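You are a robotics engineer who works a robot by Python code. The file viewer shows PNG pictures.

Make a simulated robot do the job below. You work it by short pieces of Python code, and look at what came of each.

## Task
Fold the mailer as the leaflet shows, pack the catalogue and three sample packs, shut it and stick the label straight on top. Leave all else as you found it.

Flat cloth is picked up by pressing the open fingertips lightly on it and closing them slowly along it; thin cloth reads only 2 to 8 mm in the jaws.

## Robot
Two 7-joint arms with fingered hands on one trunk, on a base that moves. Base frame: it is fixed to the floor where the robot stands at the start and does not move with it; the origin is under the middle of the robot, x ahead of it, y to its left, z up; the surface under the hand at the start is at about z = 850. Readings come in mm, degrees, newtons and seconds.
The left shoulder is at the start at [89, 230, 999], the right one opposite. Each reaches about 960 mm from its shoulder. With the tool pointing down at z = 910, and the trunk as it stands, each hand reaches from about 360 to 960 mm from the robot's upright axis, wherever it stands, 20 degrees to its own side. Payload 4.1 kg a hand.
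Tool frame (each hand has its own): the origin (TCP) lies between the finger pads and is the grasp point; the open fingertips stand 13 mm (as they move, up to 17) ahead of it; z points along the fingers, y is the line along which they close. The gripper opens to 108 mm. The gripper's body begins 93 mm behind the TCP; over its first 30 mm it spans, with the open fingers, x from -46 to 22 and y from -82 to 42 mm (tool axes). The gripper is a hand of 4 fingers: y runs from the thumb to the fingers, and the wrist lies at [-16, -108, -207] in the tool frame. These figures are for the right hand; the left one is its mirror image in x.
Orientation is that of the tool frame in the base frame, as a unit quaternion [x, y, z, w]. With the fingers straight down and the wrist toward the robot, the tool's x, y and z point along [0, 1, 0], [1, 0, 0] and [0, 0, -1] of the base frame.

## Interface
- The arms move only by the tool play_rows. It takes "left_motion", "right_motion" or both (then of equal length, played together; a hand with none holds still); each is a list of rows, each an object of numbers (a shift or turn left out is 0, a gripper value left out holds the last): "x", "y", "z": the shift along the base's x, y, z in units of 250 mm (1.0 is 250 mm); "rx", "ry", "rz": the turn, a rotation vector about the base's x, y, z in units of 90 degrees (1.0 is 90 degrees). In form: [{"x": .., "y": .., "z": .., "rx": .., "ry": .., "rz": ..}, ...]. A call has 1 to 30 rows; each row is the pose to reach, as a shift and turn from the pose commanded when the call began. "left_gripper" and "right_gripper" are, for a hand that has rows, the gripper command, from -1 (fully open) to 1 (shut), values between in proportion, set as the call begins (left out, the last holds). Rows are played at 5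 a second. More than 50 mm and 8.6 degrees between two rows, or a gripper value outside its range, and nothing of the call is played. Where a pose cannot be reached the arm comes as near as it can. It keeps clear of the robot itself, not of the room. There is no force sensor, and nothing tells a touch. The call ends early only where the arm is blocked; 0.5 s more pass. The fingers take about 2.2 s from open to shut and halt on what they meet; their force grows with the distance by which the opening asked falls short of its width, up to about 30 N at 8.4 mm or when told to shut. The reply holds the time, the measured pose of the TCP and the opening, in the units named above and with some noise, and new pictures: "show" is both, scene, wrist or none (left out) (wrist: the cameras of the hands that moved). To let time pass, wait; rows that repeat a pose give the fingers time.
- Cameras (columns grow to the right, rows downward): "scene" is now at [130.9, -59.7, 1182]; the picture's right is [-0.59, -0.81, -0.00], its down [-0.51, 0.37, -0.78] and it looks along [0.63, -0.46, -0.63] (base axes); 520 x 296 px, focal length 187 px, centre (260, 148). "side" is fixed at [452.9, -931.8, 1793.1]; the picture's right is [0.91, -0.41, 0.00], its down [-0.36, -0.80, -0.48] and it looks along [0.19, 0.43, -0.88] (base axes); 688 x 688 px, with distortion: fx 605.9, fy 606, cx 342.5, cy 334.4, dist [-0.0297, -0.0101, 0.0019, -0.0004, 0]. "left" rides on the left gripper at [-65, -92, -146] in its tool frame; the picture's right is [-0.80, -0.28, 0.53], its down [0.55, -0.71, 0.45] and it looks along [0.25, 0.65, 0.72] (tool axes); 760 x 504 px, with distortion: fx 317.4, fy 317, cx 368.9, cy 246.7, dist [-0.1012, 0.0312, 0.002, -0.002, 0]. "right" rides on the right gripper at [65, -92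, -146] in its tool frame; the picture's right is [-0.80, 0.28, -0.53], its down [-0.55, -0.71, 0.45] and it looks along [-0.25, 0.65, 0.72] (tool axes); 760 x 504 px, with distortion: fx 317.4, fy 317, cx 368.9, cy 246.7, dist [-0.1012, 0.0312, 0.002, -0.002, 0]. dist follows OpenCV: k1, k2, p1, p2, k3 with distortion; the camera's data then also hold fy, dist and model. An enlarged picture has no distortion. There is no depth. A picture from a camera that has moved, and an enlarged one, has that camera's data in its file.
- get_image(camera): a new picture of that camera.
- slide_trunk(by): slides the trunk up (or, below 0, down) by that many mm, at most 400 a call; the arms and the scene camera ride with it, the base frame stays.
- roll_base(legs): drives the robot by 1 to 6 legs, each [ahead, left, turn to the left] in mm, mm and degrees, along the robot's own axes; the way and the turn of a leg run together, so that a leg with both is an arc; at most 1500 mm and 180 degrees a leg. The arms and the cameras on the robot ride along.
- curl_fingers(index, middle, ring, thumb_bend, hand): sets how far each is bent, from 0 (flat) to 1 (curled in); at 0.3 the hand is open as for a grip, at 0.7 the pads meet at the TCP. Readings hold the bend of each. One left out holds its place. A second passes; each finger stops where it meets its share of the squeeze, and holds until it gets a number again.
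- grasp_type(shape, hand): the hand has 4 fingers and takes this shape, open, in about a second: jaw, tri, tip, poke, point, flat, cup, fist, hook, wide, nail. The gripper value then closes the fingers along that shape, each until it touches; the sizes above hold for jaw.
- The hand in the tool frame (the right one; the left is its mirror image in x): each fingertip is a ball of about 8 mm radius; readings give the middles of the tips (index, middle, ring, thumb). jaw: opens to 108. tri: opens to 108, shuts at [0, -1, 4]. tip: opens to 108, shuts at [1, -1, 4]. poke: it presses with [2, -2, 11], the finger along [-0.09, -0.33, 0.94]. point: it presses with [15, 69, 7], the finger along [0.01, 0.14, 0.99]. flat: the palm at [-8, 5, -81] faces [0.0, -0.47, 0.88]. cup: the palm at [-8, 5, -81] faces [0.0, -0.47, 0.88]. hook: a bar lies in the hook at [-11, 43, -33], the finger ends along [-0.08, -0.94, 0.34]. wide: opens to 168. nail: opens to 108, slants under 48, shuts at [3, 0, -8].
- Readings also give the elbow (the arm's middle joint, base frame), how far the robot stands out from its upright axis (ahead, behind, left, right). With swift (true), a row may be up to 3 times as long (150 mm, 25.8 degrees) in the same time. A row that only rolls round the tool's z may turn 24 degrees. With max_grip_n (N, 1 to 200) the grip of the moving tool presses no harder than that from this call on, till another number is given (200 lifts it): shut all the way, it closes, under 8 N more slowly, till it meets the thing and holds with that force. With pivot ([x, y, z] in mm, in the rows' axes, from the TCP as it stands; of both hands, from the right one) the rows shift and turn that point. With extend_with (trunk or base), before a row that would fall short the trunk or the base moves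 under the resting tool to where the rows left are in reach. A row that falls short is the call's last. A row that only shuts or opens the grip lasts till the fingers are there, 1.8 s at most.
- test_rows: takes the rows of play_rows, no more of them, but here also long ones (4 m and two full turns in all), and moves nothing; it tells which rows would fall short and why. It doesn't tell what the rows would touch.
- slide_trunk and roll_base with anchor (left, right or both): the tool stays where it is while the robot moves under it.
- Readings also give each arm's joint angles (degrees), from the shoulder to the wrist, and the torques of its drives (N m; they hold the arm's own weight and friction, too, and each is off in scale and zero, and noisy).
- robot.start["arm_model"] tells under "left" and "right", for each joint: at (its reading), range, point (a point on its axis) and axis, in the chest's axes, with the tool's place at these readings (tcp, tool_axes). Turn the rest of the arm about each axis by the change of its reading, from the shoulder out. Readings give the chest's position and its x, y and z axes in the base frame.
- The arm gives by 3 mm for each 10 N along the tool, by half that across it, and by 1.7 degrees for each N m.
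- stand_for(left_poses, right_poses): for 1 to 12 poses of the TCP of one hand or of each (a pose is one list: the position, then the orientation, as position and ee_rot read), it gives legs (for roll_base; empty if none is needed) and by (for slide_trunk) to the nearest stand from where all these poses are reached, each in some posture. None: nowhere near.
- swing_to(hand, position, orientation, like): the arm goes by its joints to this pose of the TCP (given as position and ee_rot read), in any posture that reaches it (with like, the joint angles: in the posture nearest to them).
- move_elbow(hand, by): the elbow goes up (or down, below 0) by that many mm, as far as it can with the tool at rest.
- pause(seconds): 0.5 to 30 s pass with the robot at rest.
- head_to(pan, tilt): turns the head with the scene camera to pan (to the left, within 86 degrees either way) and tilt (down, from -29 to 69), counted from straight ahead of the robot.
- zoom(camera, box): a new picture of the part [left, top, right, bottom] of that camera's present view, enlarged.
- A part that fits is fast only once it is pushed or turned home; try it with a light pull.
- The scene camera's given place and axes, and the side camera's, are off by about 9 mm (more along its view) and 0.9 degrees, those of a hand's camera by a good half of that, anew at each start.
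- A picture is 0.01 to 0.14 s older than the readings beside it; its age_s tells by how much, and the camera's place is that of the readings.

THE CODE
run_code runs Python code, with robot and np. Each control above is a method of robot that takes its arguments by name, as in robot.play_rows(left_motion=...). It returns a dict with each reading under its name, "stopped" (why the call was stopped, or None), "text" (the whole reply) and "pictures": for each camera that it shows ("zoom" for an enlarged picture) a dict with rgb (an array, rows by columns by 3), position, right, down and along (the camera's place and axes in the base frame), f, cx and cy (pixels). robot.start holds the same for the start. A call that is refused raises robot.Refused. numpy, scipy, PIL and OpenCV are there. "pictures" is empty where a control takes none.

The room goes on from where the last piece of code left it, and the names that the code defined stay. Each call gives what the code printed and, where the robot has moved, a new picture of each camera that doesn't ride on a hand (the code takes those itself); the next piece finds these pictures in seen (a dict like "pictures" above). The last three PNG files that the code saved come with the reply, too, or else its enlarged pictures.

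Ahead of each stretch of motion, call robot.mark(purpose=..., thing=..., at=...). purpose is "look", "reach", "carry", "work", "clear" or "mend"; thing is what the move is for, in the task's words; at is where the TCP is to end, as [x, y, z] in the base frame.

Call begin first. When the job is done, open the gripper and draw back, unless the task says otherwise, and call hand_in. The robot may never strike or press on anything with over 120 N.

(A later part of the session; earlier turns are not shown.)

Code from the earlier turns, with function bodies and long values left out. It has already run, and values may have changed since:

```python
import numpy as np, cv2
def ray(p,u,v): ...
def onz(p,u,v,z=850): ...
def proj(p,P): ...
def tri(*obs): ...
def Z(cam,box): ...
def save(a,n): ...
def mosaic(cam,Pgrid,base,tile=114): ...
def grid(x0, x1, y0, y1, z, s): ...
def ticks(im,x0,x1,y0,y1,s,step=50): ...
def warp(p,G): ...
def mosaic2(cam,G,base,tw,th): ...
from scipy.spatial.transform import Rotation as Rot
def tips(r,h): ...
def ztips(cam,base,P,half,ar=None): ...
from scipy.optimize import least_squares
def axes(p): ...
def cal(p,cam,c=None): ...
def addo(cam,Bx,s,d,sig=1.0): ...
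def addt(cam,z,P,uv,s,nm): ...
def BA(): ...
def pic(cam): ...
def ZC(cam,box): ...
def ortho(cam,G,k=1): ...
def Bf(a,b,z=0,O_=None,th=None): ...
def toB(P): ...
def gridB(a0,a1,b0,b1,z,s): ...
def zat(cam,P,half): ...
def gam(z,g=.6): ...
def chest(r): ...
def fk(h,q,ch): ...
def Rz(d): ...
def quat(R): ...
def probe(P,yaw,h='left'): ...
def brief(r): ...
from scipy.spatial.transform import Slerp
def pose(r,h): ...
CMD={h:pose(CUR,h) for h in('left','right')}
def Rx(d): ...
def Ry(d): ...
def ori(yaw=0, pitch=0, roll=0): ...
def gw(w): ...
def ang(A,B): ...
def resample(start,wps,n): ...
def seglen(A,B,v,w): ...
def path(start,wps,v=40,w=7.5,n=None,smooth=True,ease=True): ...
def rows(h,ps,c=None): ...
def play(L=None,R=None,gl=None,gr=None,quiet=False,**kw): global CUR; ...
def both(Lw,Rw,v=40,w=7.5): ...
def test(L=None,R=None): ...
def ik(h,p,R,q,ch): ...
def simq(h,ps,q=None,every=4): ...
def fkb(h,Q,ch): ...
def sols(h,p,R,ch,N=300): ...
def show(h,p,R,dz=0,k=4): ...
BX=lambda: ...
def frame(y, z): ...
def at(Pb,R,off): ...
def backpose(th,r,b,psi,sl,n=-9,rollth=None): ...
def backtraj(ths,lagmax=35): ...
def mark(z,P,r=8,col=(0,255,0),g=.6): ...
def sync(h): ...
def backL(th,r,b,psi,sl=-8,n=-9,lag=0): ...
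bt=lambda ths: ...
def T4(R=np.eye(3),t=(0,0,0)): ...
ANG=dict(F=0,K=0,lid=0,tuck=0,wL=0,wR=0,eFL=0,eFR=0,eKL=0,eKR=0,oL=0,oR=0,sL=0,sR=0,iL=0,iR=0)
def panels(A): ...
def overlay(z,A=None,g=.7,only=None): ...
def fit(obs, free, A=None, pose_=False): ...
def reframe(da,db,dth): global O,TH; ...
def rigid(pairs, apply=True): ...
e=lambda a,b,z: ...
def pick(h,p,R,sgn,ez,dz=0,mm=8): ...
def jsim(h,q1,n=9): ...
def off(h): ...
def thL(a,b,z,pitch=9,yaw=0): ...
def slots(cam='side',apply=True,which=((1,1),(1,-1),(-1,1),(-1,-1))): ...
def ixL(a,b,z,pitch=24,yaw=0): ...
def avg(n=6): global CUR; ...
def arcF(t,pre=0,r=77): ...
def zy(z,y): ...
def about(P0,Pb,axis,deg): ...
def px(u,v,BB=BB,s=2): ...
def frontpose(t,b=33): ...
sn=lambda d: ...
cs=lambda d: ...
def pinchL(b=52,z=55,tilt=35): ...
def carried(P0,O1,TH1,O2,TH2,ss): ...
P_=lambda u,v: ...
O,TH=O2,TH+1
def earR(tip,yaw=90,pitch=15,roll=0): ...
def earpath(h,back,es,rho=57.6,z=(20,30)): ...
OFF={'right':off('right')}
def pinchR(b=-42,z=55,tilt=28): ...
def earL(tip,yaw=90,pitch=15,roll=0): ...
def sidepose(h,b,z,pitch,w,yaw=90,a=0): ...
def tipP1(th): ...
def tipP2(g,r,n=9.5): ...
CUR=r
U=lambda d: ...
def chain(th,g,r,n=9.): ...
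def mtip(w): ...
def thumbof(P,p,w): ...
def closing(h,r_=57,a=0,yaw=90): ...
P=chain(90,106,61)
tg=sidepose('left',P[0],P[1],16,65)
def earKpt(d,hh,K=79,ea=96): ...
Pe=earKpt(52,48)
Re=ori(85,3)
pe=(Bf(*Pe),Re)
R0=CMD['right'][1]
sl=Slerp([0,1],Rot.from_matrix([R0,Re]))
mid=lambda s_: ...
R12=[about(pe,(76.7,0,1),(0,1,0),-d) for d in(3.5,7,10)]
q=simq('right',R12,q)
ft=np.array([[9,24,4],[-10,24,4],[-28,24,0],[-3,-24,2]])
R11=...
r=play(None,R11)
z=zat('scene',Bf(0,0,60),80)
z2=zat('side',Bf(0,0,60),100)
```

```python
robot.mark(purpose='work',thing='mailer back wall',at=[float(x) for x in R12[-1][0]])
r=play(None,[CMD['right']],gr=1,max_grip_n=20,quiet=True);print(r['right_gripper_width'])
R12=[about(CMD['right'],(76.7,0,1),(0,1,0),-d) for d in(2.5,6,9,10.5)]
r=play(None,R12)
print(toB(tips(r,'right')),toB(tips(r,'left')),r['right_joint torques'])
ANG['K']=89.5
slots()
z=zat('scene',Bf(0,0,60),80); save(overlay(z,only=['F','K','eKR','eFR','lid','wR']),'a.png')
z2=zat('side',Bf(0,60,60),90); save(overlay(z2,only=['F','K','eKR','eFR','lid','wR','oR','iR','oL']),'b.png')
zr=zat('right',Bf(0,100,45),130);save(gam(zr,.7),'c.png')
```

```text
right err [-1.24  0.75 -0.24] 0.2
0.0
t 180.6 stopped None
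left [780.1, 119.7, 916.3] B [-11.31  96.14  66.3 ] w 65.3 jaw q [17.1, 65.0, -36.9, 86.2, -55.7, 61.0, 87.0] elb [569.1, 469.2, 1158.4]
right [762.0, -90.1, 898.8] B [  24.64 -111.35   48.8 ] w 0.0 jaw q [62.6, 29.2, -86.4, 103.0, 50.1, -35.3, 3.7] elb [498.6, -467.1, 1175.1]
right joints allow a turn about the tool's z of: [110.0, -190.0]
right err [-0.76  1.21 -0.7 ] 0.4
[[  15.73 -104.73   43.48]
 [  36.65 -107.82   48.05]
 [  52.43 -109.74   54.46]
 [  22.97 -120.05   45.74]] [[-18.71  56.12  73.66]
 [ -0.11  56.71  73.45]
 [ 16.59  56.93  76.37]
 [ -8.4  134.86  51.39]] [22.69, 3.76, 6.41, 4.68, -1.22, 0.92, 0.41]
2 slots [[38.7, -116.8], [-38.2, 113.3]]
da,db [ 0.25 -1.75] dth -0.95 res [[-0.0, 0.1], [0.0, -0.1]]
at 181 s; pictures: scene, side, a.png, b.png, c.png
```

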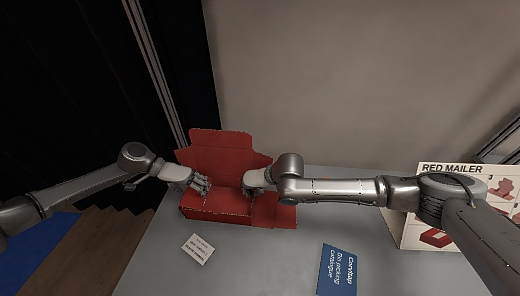

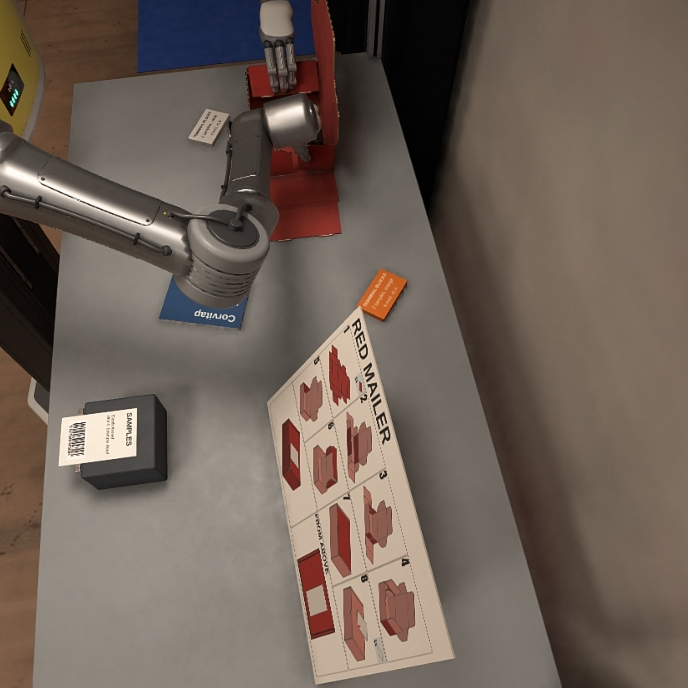

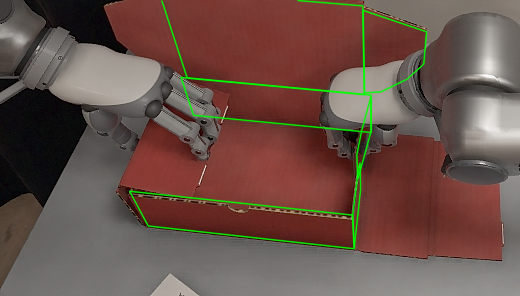

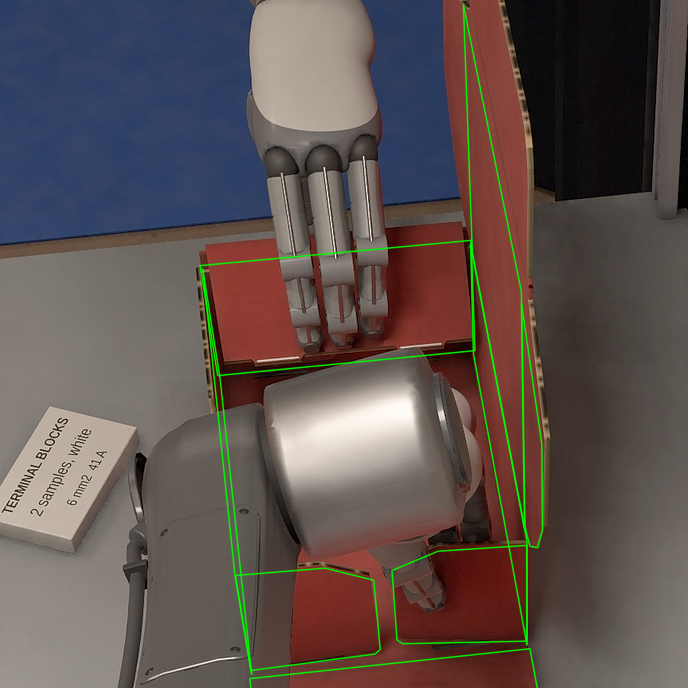

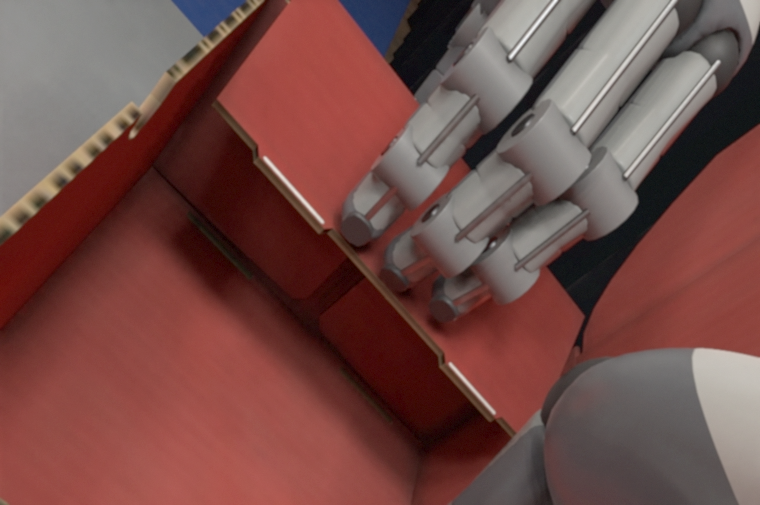

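```python
OFF['left']=np.array(off('left'))*0.8
LA=[sidepose('left',62,86,19,58),sidepose('left',70,93,21,48),sidepose('left',78,94,22,38),sidepose('left',78,93,22,38)]
LB=[sidepose('left',77.5,82,17,38),sidepose('left',76,70,11,38),sidepose('left',75,60,6,38)]
for (b_,z_,p) in[(78,93,22),(77.5,82,17),(76,70,11),(75,60,6)]: print(thumbof(np.array([b_,z_]),p,38))
robot.mark(purpose='work',thing='mailer left inner wall',at=[float(x) for x in LB[-1][0]])
r=play(LA,gl=gw(38),quiet=True)
print(toB(tips(r,'left')),r['left_fingertips'],r['left_gripper_width'])
if r['left_gripper_width']<43:
    r=play(LB,quiet=True)
    print(toB(tips(r,'left')),r['left_fingertips'],r['left_joint torques'])
slots()
z=zat('scene',Bf(0,100,50),45); save(gam(z,.7),'a.png')
z2=zat('side',Bf(0,100,60),60); save(overlay(z2,only=['F','K','oL']),'b.png')
zr=zat('right',Bf(0,100,45),130);save(gam(zr,.7),'c.png')
```

```text
[128.35  72.66]
[129.43  66.12]
[129.3   59.64]
[129.    54.32]
left err [ 0.47  0.94 -0.08] 0.2
[[-18.43  77.37  93.51]
 [  1.67  78.57  93.28]
 [ 17.37  79.15  96.31]
 [ -6.04 133.51  71.76]] [[-9.1, 27.7, 4.3], [11.0, 26.5, 4.1], [26.7, 27.1, 1.1], [3.3, -32.5, 3.6]] 36.4
left err [ 1.51 -3.46 15.46] 1.5
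[[-17.61  70.4   76.88]
 [  1.28  73.51  78.63]
 [ 18.48  71.09  79.8 ]
 [ -6.37 124.8   70.75]] [[-9.4, 27.3, 4.0], [9.5, 24.5, 1.9], [26.7, 27.1, 1.1], [2.0, -27.4, 3.0]] [2.82, 9.78, -3.31, -2.49, -4.08, -0.46, -0.74]
1 slots [[38.6, -125.3]]
at 183 s; pictures: scene, side, a.png, b.png, c.png
```

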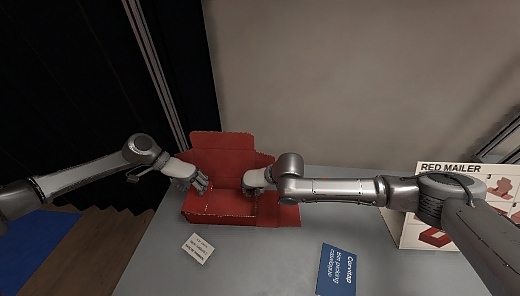

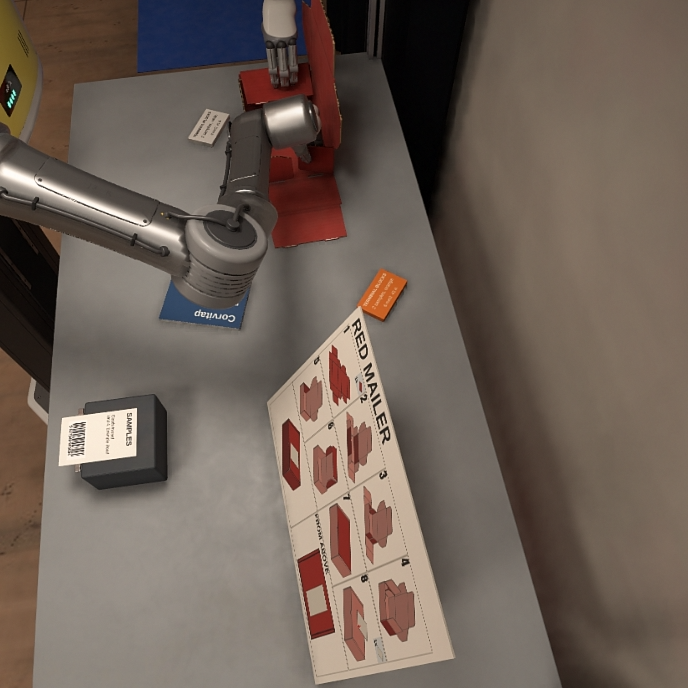

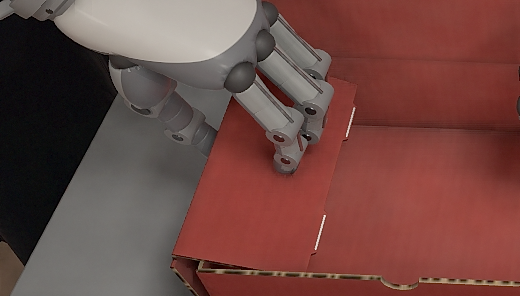

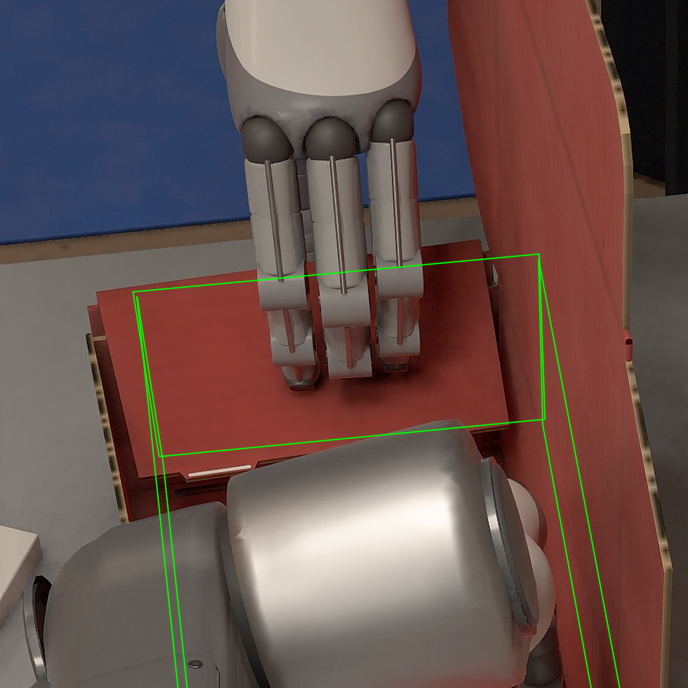

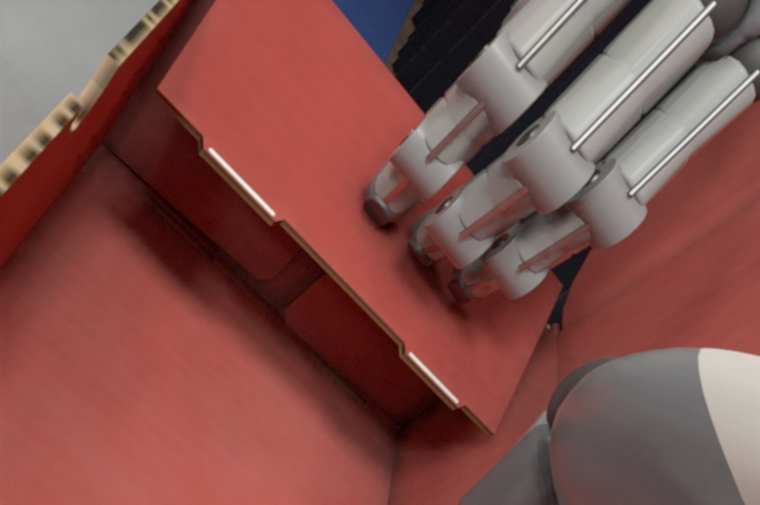

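```python
tg=sidepose('left',72,96,19,38)
L=[(Bf(-8,100,74),ori(-90,8)),(Bf(-9,99,84),ori(-90,14)),tg]
print([toB(p) for p,_ in L])
robot.mark(purpose='mend',thing='mailer left inner wall',at=[float(x) for x in tg[0]])
r=play(L)
print(toB(tips(r,'left')),r['left_fingertips'],r['left_joint torques'],r['right_joint torques'])
slots()
z=zat('scene',Bf(0,0,50),80); save(overlay(z,only=['F','K','floor','oR','iR']),'a.png')
z2=zat('side',Bf(0,0,60),110); save(overlay(z2,only=['F','K','oL','oR','iR']),'b.png')
zr=zat('right',Bf(0,60,45),200);save(gam(zr,.7),'c.png')
```

```text
[array([ -8., 100.,  74.]), array([-9., 99., 84.]), array([-9.81, 98.04, 91.67])]
t 185.3 stopped None
left [782.9, 119.2, 941.6] B [-10.36  97.96  91.6 ] w 39.0 jaw q [18.1, 65.7, -36.1, 85.8, -52.1, 64.1, 85.0] elb [573.4, 471.1, 1162.1]
right [762.5, -91.3, 898.3] B [  27.01 -110.2    48.3 ] w 0.0 jaw q [62.6, 29.3, -86.4, 103.0, 50.2, -35.3, 3.6] elb [496.5, -468.4, 1174.5]
left joints allow a turn about the tool's z of: [290.0, -60.0]
left err [-0.55 -0.08 -0.07] 0.2
[[-19.82  70.86  96.66]
 [ -1.02  71.13  95.74]
 [ 16.28  71.91  99.39]
 [ -8.39 123.03  80.25]] [[-9.4, 27.3, 4.0], [9.4, 26.7, 4.8], [26.7, 27.1, 1.1], [1.9, -27.4, 2.6]] [14.14, 13.35, 7.7, 4.03, 1.93, -0.01, -0.26] [22.74, 4.06, 6.87, 4.38, -1.18, 0.94, 0.47]
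2 slots [[39.7, -121.3], [-59.0, 109.6]]
da,db [-9.69 -5.87] dth 3.73 res [[-1.7, 4.0], [1.7, -4.0]]
at 185 s; pictures: scene, side, a.png, b.png, c.png
```

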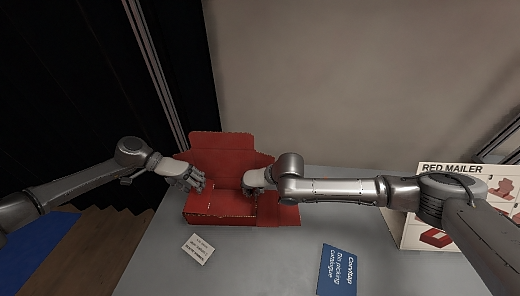

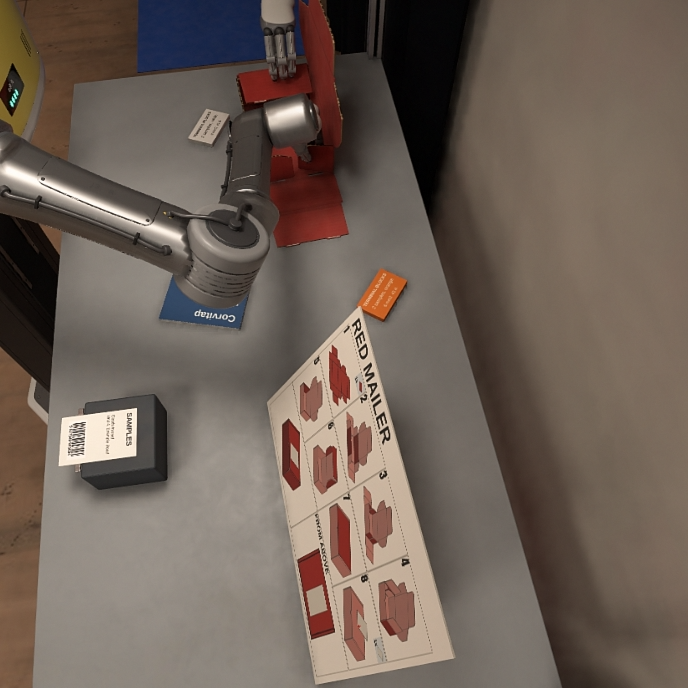

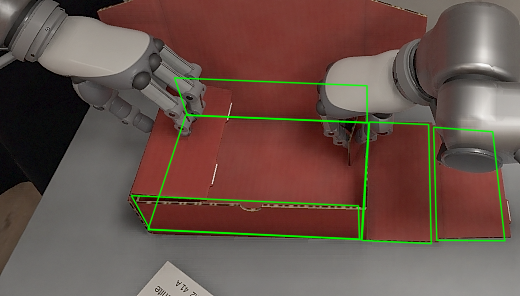

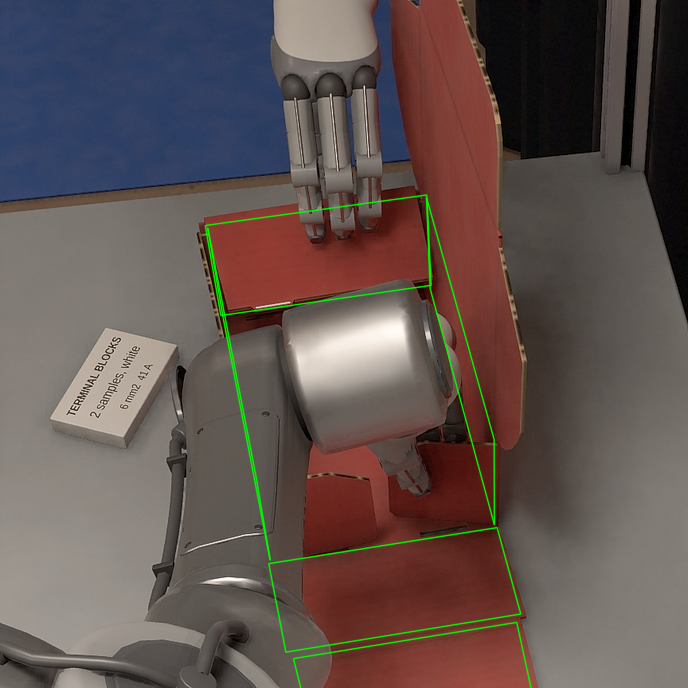

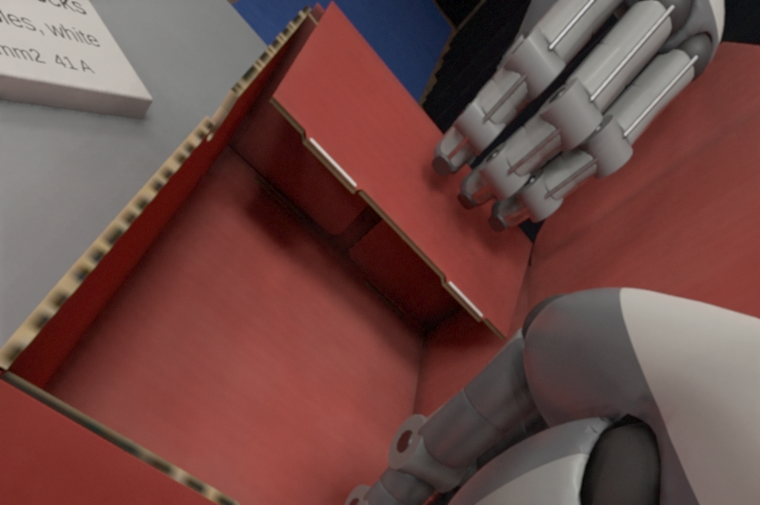

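```python
reframe(0,-2.5,1.0)
im=ortho('side',gridB(-100,110,-300,-90,3,3.2))
import cv2
def drawg(im,a0,a1,b0,b1,s,polys):
    im=im.copy()
    for P in polys:
        q=np.array([[(b1-b)*s,(a1-a)*s] for a,b in P]);cv2.polylines(im,[np.round(q*8).astype(np.int32)],True,(0,255,0),1,cv2.LINE_AA,3)
    return im
PP=panels(dict(ANG,oR=0))
save(drawg(gam({'rgb':im},.7),-100,110,-300,-90,3.2,[PP['oR'][:,:2],PP['iR'][:,:2],[(25,-112.5),(55.6,-112.5),(55.6,-116.1),(25,-116.1)]]),'a.png')
z2=zat('side',Bf(0,100,70),55); save(overlay(z2,only=['F','K','oL']),'b.png')
z=zat('scene',Bf(-50,90,50),32); save(overlay(z,only=['F','K','oL']),'c.png')
```

```text
at 185 s; pictures: a.png, b.png, c.png
```

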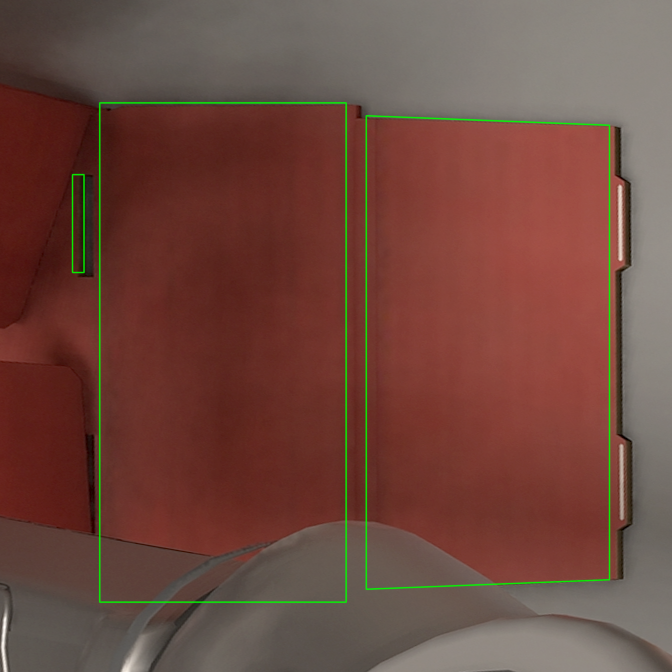

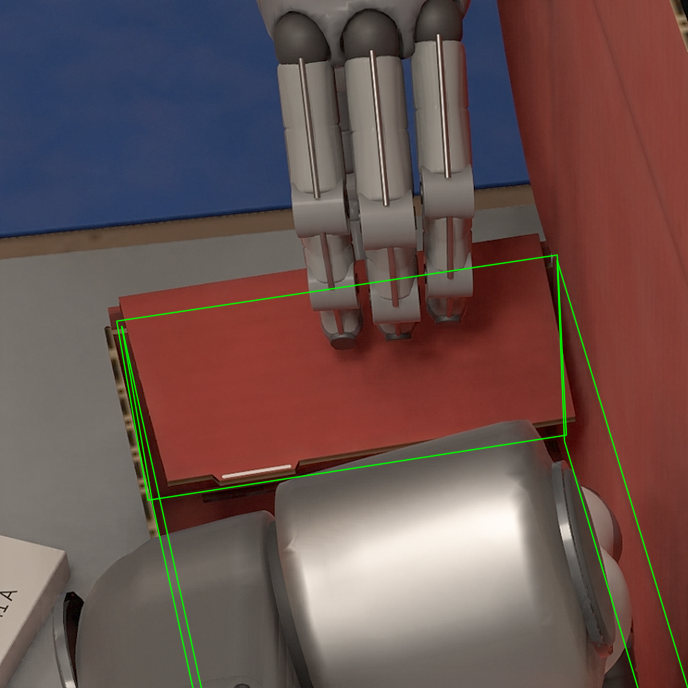

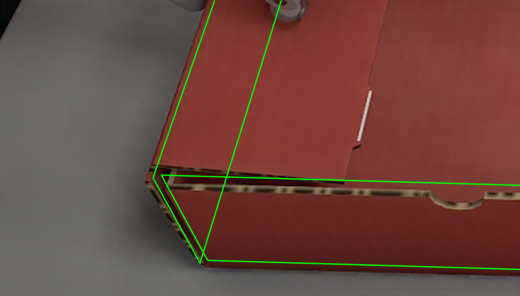

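```python
reframe(-2,-2.5,0.42)
print(O,TH,toB(tips(CUR,'left')),toB(tips(CUR,'right')))
def sideM(th,g,s=1):
    # offset-pivot model of the rolled wall; returns functions for points on the outer and the inner wall
    piv=np.array([121,1.5])+77*U(th)+3.3*U(th+90)
    fo=lambda a,r,n:(lambda p:np.array([a,s*p[0],p[1]]))(np.array([121,1.5])+r*U(th)+n*U(th-90))
    fi=lambda a,r,n:(lambda p:np.array([a,s*p[0],p[1]]))(piv+r*U(th+g)+(3.3+n)*U(th+g-90))
    return fo,fi
obs=[(z2,'i',(-71,76,1.5),167,481),(z2,'i',(71,76,1.5),575,417),(z,'i',(-71,76,1.5),345,180),(z,'o',(-78,72,1.5),146,184),(z,'o',(-78,0,1.5),201,266)]
def f(x):
    fo,fi=sideM(x[0],x[1]);return np.concatenate([proj(c,Bf(*((fi if k=='i' else fo)(*p)+[x[2],x[3],0])))-[u,v] for c,k,p,u,v in obs])
s_=least_squares(f,[86,100,0,0]);print(s_.x,s_.fun)
save(overlay(z2,only=['F','K','oL']),'b.png');save(overlay(z,only=['F','K','oL']),'c.png')
z3=zat('side',Bf(77,0,150),100); save(overlay(z3,only=['K','lid','wR','wL','tuck','eKR']),'a.png')
```

```text
[752.47  14.55   0.  ] -10.560085992123609 [[ -1.12  82.32  96.66]
 [ 17.63  80.9   95.74]
 [ 34.92  80.12  99.39]
 [ 14.95 133.25  80.25]] [[  21.9   -95.06   43.3 ]
 [  40.09 -100.52   47.01]
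 [  56.08 -104.78   54.21]
 [  27.5  -110.83   43.51]]
[ 85.89 102.66   0.76   0.22] [ 0.49  1.48  1.93 -0.23 -0.33 -2.54 -1.26  3.84 -0.08  0.92]
at 185 s; pictures: b.png, c.png, a.png
```

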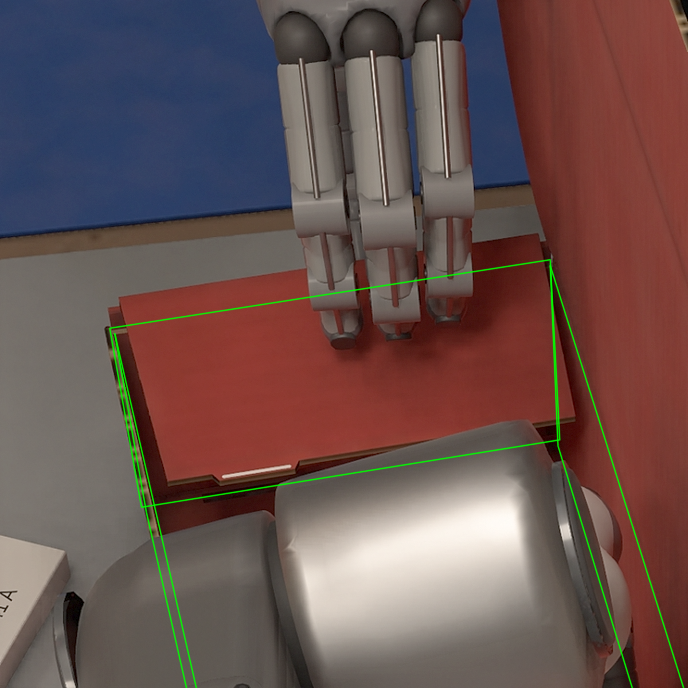

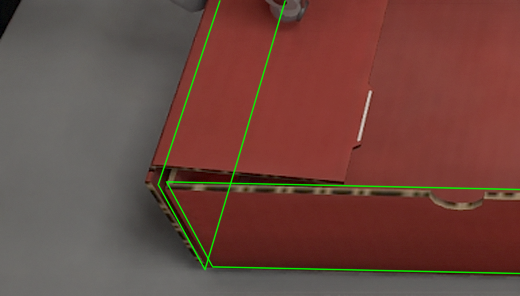

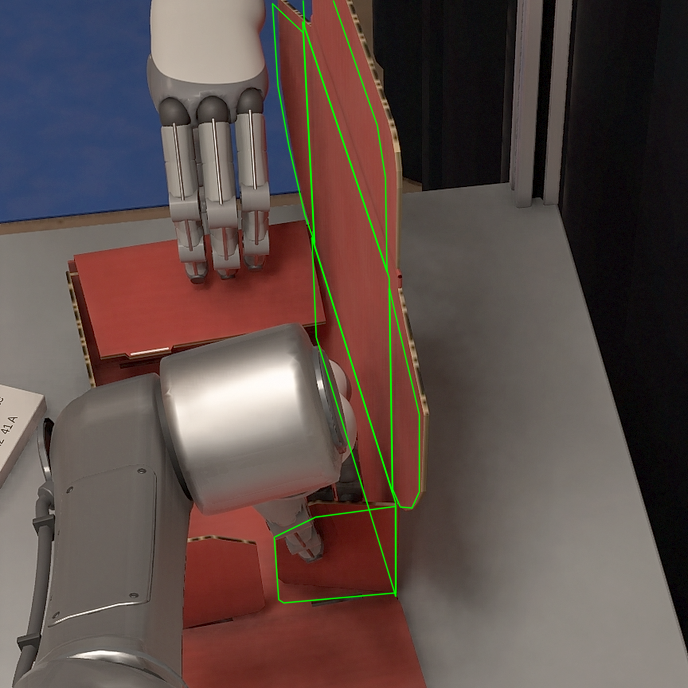

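```python
reframe(0.5,0,0)
robot.mark(purpose='work',thing='mailer left side wall',at=[float(x) for x in sidepose('left',77,88,22,38,a=12)[0]])
p0,R0=CMD['right']
r=play(None,[(p0+e(0,0,-4),R0),(p0+e(0,0,-7),R0)],quiet=True);print(r['right_joint torques'],r['right_fingertips'])
OFF['left']=np.array(off('left'))*0.8
r=play([sidepose('left',81,89,22,38,a=15),sidepose('left',78.5,88,22,38,a=13),sidepose('left',77,88,22,38,a=12)],quiet=True)
print(toB(tips(r,'left')),r['left_fingertips'],r['left_joint torques'])
z2=zat('side',Bf(0,100,70),55);z=zat('scene',Bf(-50,90,50),32)
save(overlay(z2,only=['F','K','oL']),'b.png');save(gam(z,.7),'a.png');save(overlay(z,only=['F','K','oL']),'c.png')
```

```text
right err [-2.11  1.91  2.8 ] 0.6
[18.33, 5.52, 2.79, 1.94, -0.78, -0.69, 0.5] [[9.2, 5.6, 3.8], [-10.0, 3.2, 3.4], [-27.4, 1.1, -2.1], [1.6, -9.2, 1.9]]
left err [-1.04  2.57  0.33] 0.3
[[ -7.06  79.14  88.51]
 [ 11.73  79.43  87.49]
 [ 29.04  80.49  91.01]
 [  4.37 131.56  68.13]] [[-9.4, 27.3, 4.0], [9.4, 26.7, 4.8], [26.7, 27.1, 1.1], [2.2, -28.9, 3.1]] [13.09, 12.0, 7.01, 4.95, 1.87, 0.09, -0.31]
at 187 s; pictures: scene, side, b.png, a.png, c.png
```

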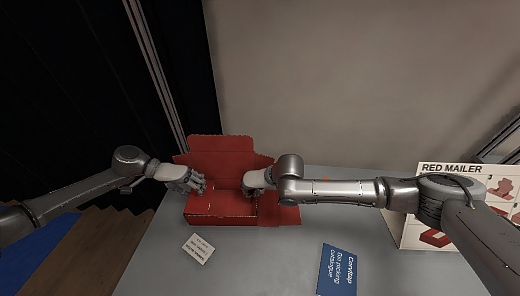

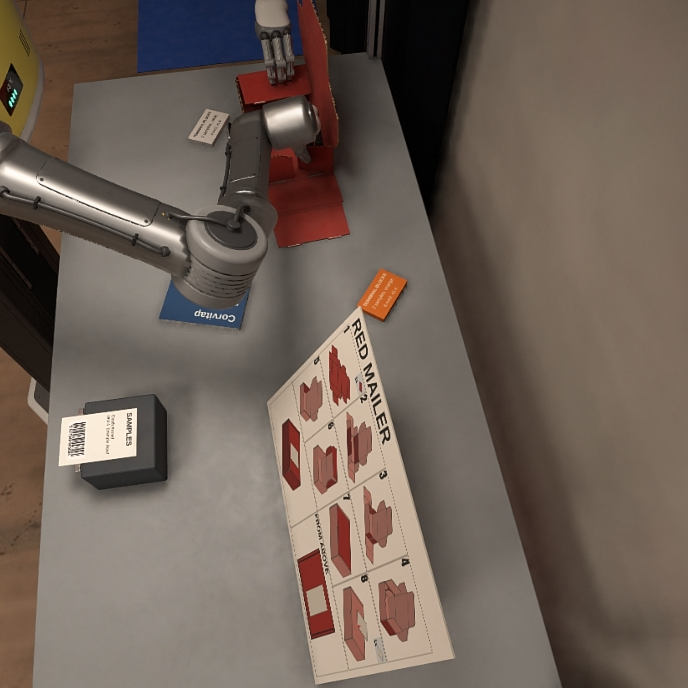

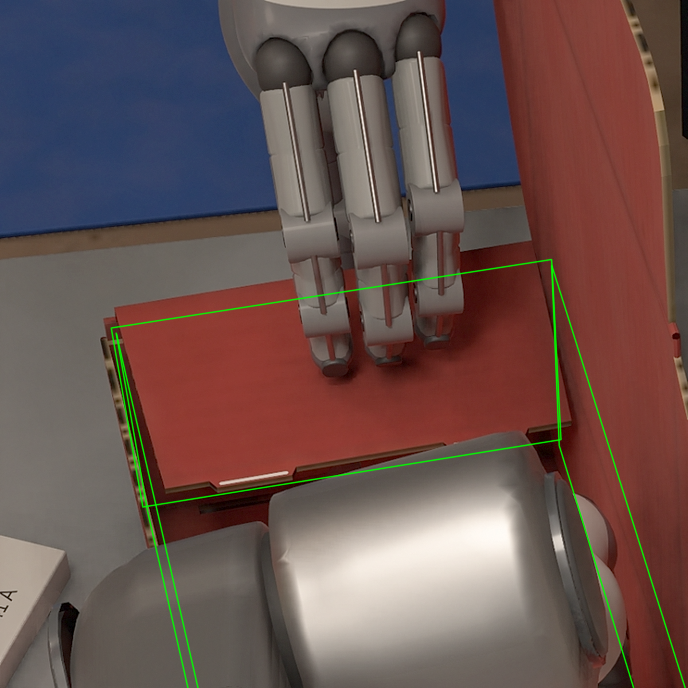

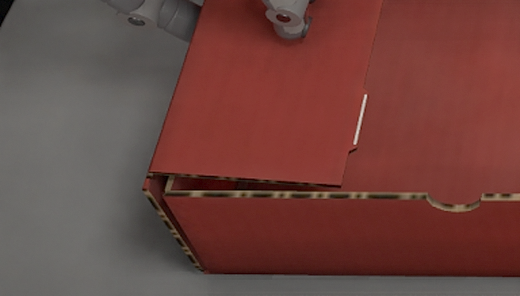

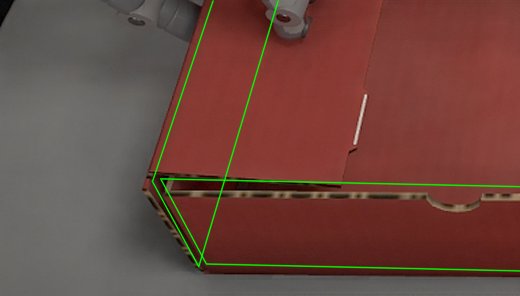

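```python
reframe(-1.3,-3.5,0.5)
zl=zat('left',Bf(76,120,75),75);save(gam(zl,.5),'a.png')
zr=zat('right',Bf(74,90,75),65);save(gam(zr,.7),'b.png')
z3=zat('scene',Bf(70,100,75),43);save(gam(z3,.6),'c.png')
```

```text
at 187 s; pictures: a.png, b.png, c.png
```

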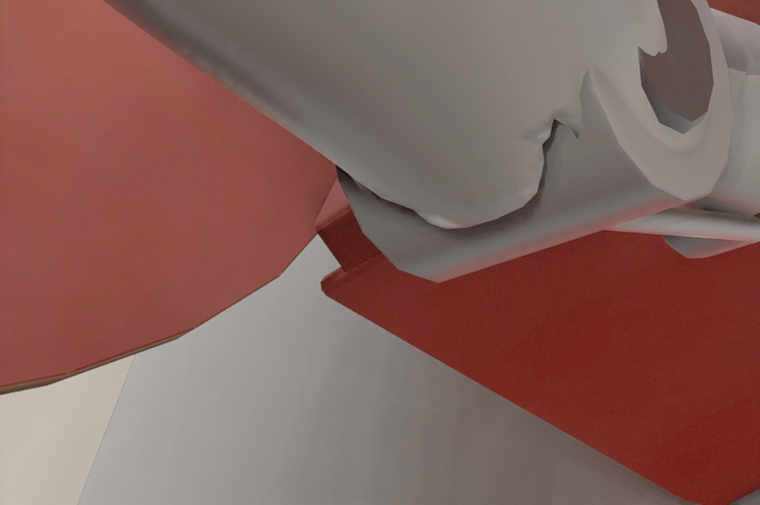

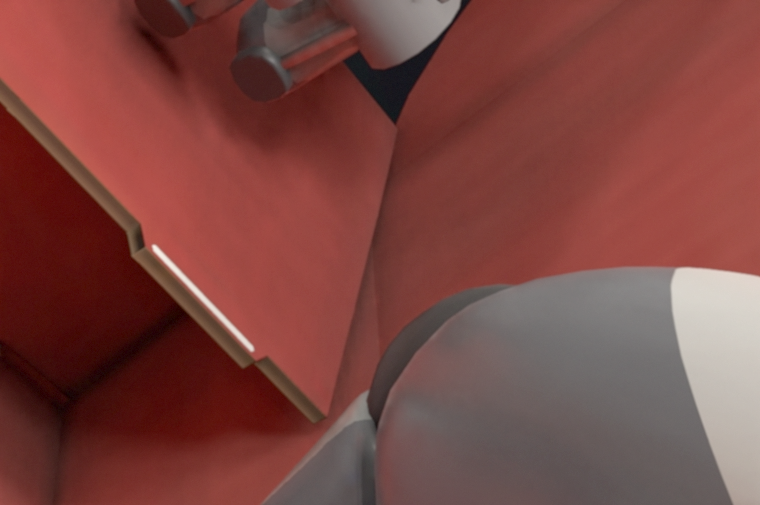

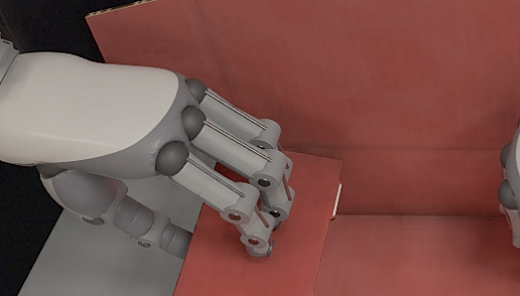

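```python
pr=about((p0,R0),(76.7,0,1),(0,1,0),3.5);pr=(pr[0]+e(0,0.5,-2),pr[1])
OFF['left']=np.array([0.3,1.2,0.2])
tl=sidepose('left',77.5,88,22,38,a=14)
print(toB(CMD['left'][0]),toB(tl[0]),toB(pr[0]))
Rr=path(CMD['right'],[pr],n=2)+[pr,pr]
Ll=[CMD['left']]+path(CMD['left'],[tl],n=3)
robot.mark(purpose='work',thing='mailer left side wall',at=[float(x) for x in tl[0]])
r=play(Ll,Rr,quiet=True)
print(toB(tips(r,'left')),r['left_fingertips'],r['left_joint torques'],r['right_joint torques'])
z2=zat('side',Bf(0,100,70),55);z=zat('scene',Bf(-50,90,50),32)
save(overlay(z2,only=['F','K','oL']),'b.png');save(overlay(z,only=['F']),'a.png')
zl=zat('left',Bf(76,120,75),75);save(gam(zl,.5),'c.png')
```

```text
[  5.54 106.84  81.57] [  4.41 102.8   81.39] [ 32.21 -98.65  50.31]
left err [-2.01  1.37 -0.69] 0.3
right err [-0.84  0.06 -0.41] 0.5
[[ -6.94  77.36  87.3 ]
 [ 11.86  77.66  86.36]
 [ 29.15  78.73  89.96]
 [  4.16 128.77  66.88]] [[-9.4, 27.3, 4.0], [9.4, 26.7, 4.8], [26.7, 27.1, 1.1], [1.8, -28.0, 3.5]] [13.83, 12.68, 7.73, 4.48, 1.83, -0.04, -0.23] [23.17, 3.63, 7.03, 3.97, -1.07, 1.01, 0.5]
at 189 s; pictures: scene, side, b.png, a.png, c.png
```

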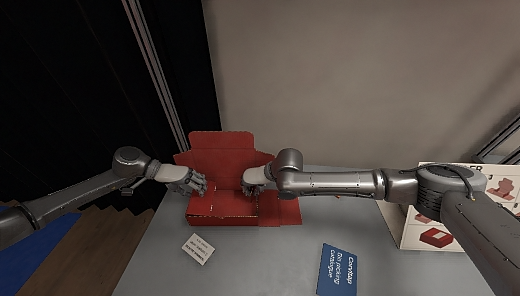

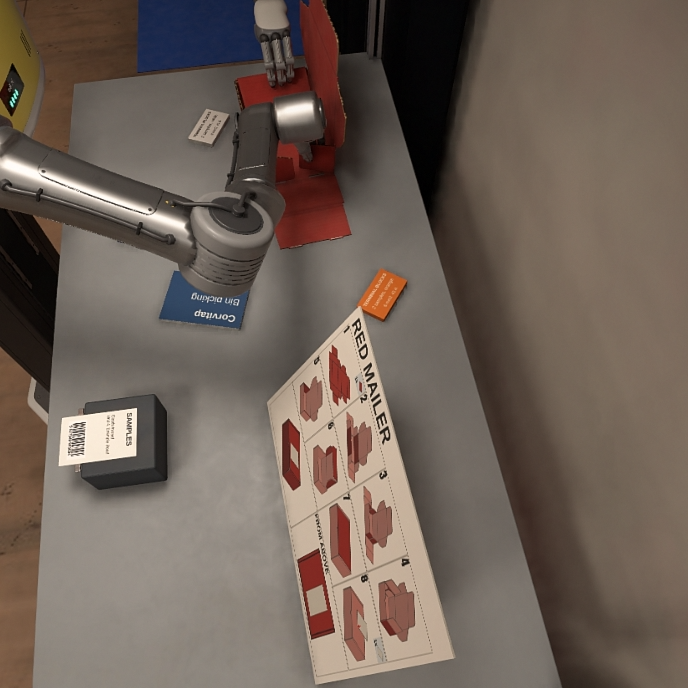

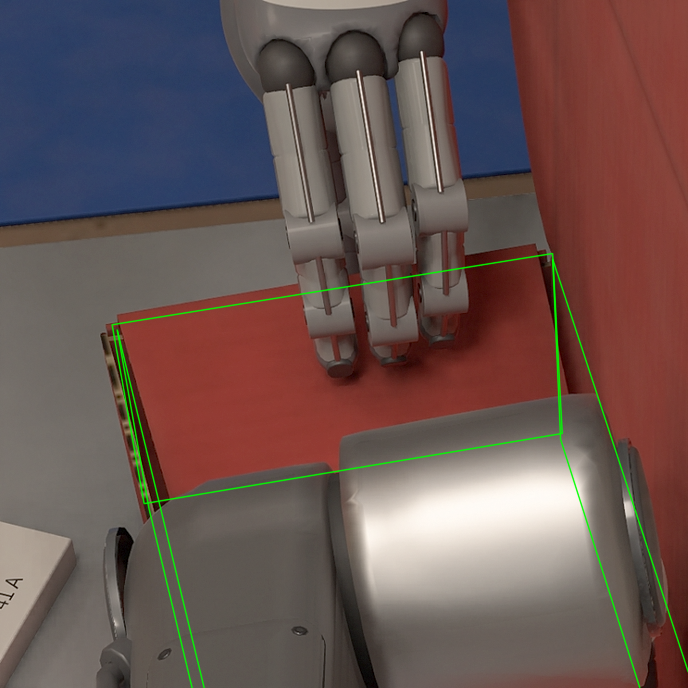

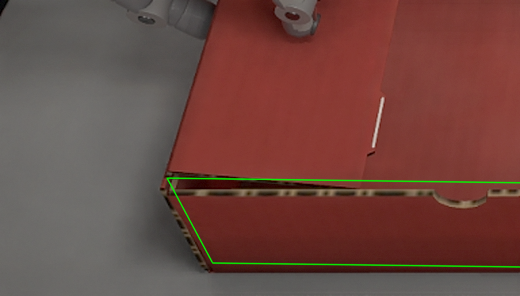

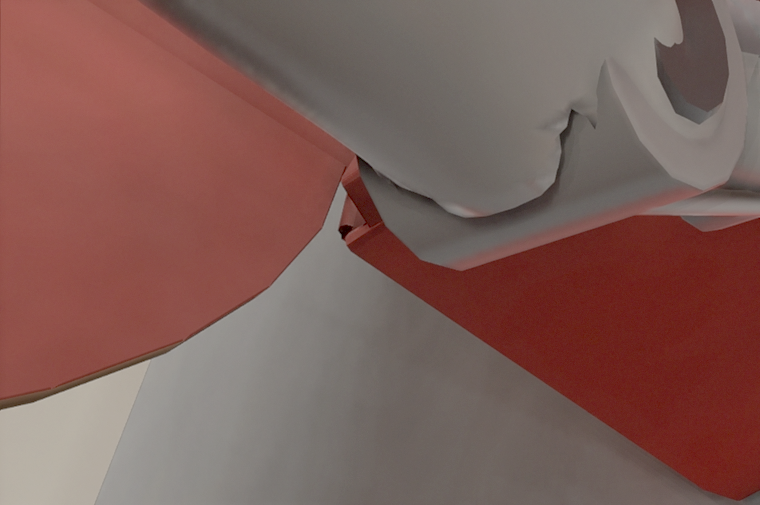

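```python
reframe(-1.6,-1.2,0.4)
OFF['left']=np.array(off('left'))*0.8
print(toB(tips(CUR,'left')))
def sp2(h,tb,z,p,w,a): return sidepose(h,tb-(w+17)*cs(p),z,p,w,a=a)
robot.mark(purpose='work',thing='mailer left inner wall',at=[float(x) for x in sp2('left',128.5,50,0,38,14)[0]])
for seg in([(129,82,19),(128.7,76,15)],[(128.5,71,11),(128.3,65,8)],[(128.2,58,4),(128,51,0)]):
    r=play([sp2('left',tb,z_,p,38,14) for tb,z_,p in seg],quiet=True)
    print(toB(tips(r,'left'))[[1,3]],r['left_fingertips'],r['left_joint torques'])
    if off('left')[2]>2.5: print('resistance');break
z2=zat('side',Bf(0,100,70),55);z=zat('scene',Bf(-40,90,50),36)
save(overlay(z2,only=['F','K','oL']),'b.png');save(overlay(z,only=['F']),'a.png')
zr=zat('right',Bf(0,100,45),130);save(gam(zr,.7),'c.png')
```

```text
[[ -4.79  78.59  87.3 ]
 [ 14.01  78.76  86.36]
 [ 31.31  79.71  89.96]
 [  6.67 129.93  66.88]]
left err [-1.43 -0.62  0.37] 0.3
[[ 14.2   73.98  76.12]
 [  6.43 127.37  63.36]] [[-9.4, 27.3, 4.0], [9.4, 26.7, 4.8], [26.7, 27.1, 1.1], [1.9, -28.2, 3.2]] [12.78, 13.03, 7.17, 4.54, 1.7, -0.2, -0.29]
left err [-1.71  0.19  0.24] 0.1
[[ 13.79  73.1   64.92]
 [  6.28 127.69  58.92]] [[-9.4, 27.3, 4.0], [9.4, 26.7, 4.8], [26.7, 27.1, 1.1], [1.9, -28.2, 3.2]] [13.18, 12.15, 7.22, 3.61, 1.67, -0.07, -0.32]
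left err [-1.36  0.46  0.24] 0.2
[[ 14.17  72.65  51.07]
 [  6.63 127.55  52.55]] [[-9.4, 27.3, 4.0], [9.4, 26.7, 4.8], [26.7, 27.1, 1.1], [1.9, -28.2, 3.2]] [14.45, 10.68, 7.11, 4.07, 1.86, -0.6, -0.32]
at 191 s; pictures: scene, side, b.png, a.png, c.png
```

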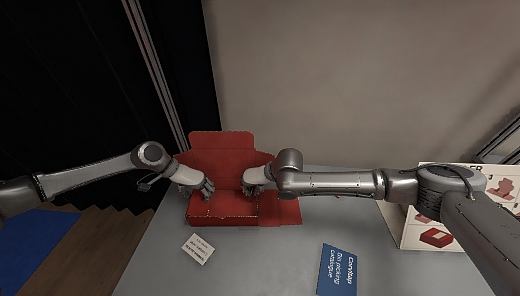

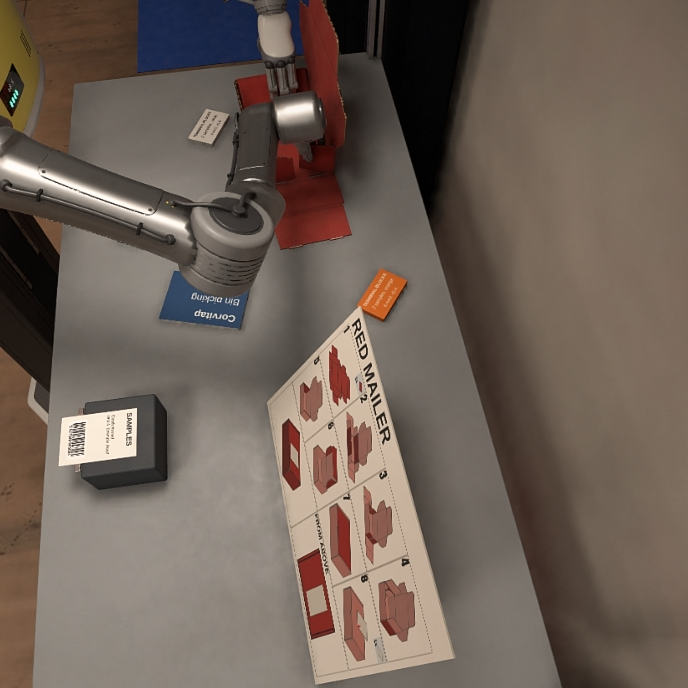

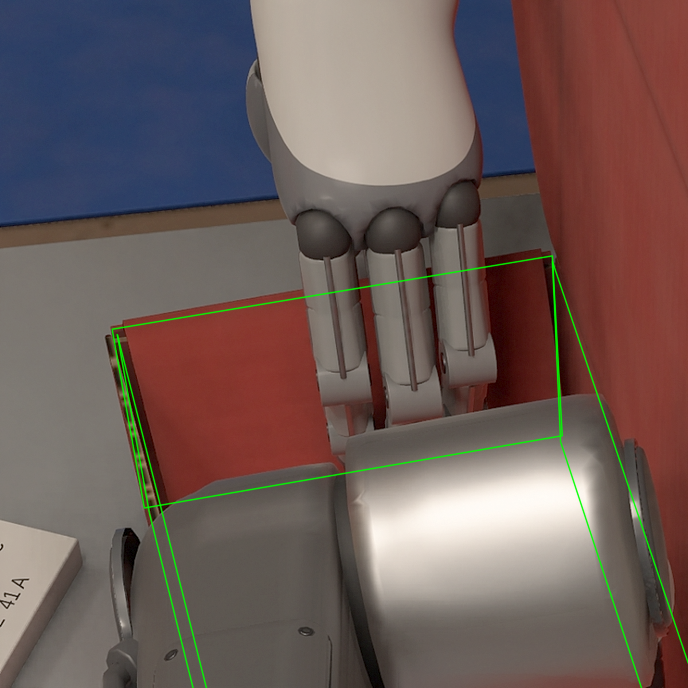

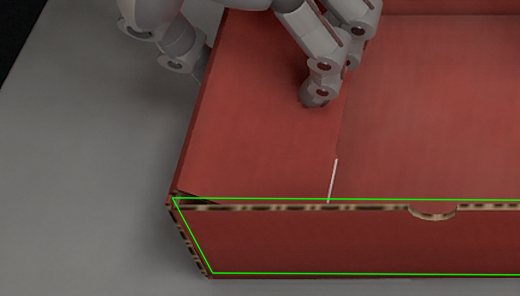

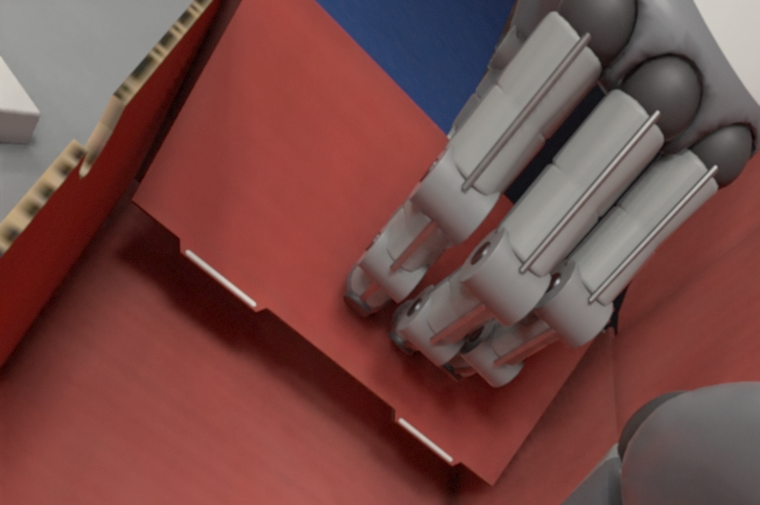

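```python
OFF['left']=np.array(off('left'))*0.8
tcp0=toB(CMD['left'][0]);print(tcp0)
Rl=CMD['left'][1]
robot.mark(purpose='work',thing='mailer left inner wall',at=[float(x) for x in Bf(tcp0[0],116,30)])
r=play([(Bf(tcp0[0],tcp0[1]+d,z_),Rl) for d,z_ in[(0,50),(2,46),(4.5,42)]],gl=gw(22),max_grip_n=15,quiet=True)
print(toB(tips(r,'left'))[[1,3]],r['left_fingertips'],r['left_gripper_width'],r['left_joint torques'])
z2=zat('side',Bf(0,100,70),55);z=zat('scene',Bf(-40,90,50),36)
save(overlay(z2,only=['F','K','oL']),'b.png');save(overlay(z,only=['F']),'a.png')
zr=zat('right',Bf(0,100,35),130);save(gam(zr,.7),'c.png')
```

```text
[ 6.1  98.89 55.56]
left err [-1.79  1.47  1.6 ] 0.2
[[ 14.86  86.38  41.86]
 [  4.67 120.26  42.87]] [[-7.9, 15.4, 1.6], [10.5, 18.5, 1.8], [26.9, 20.2, 0.1], [0.4, -15.4, 0.7]] 29.3 [15.33, 9.48, 6.7, 4.65, 1.85, -0.88, -0.2]
at 194 s; pictures: scene, side, b.png, a.png, c.png
```

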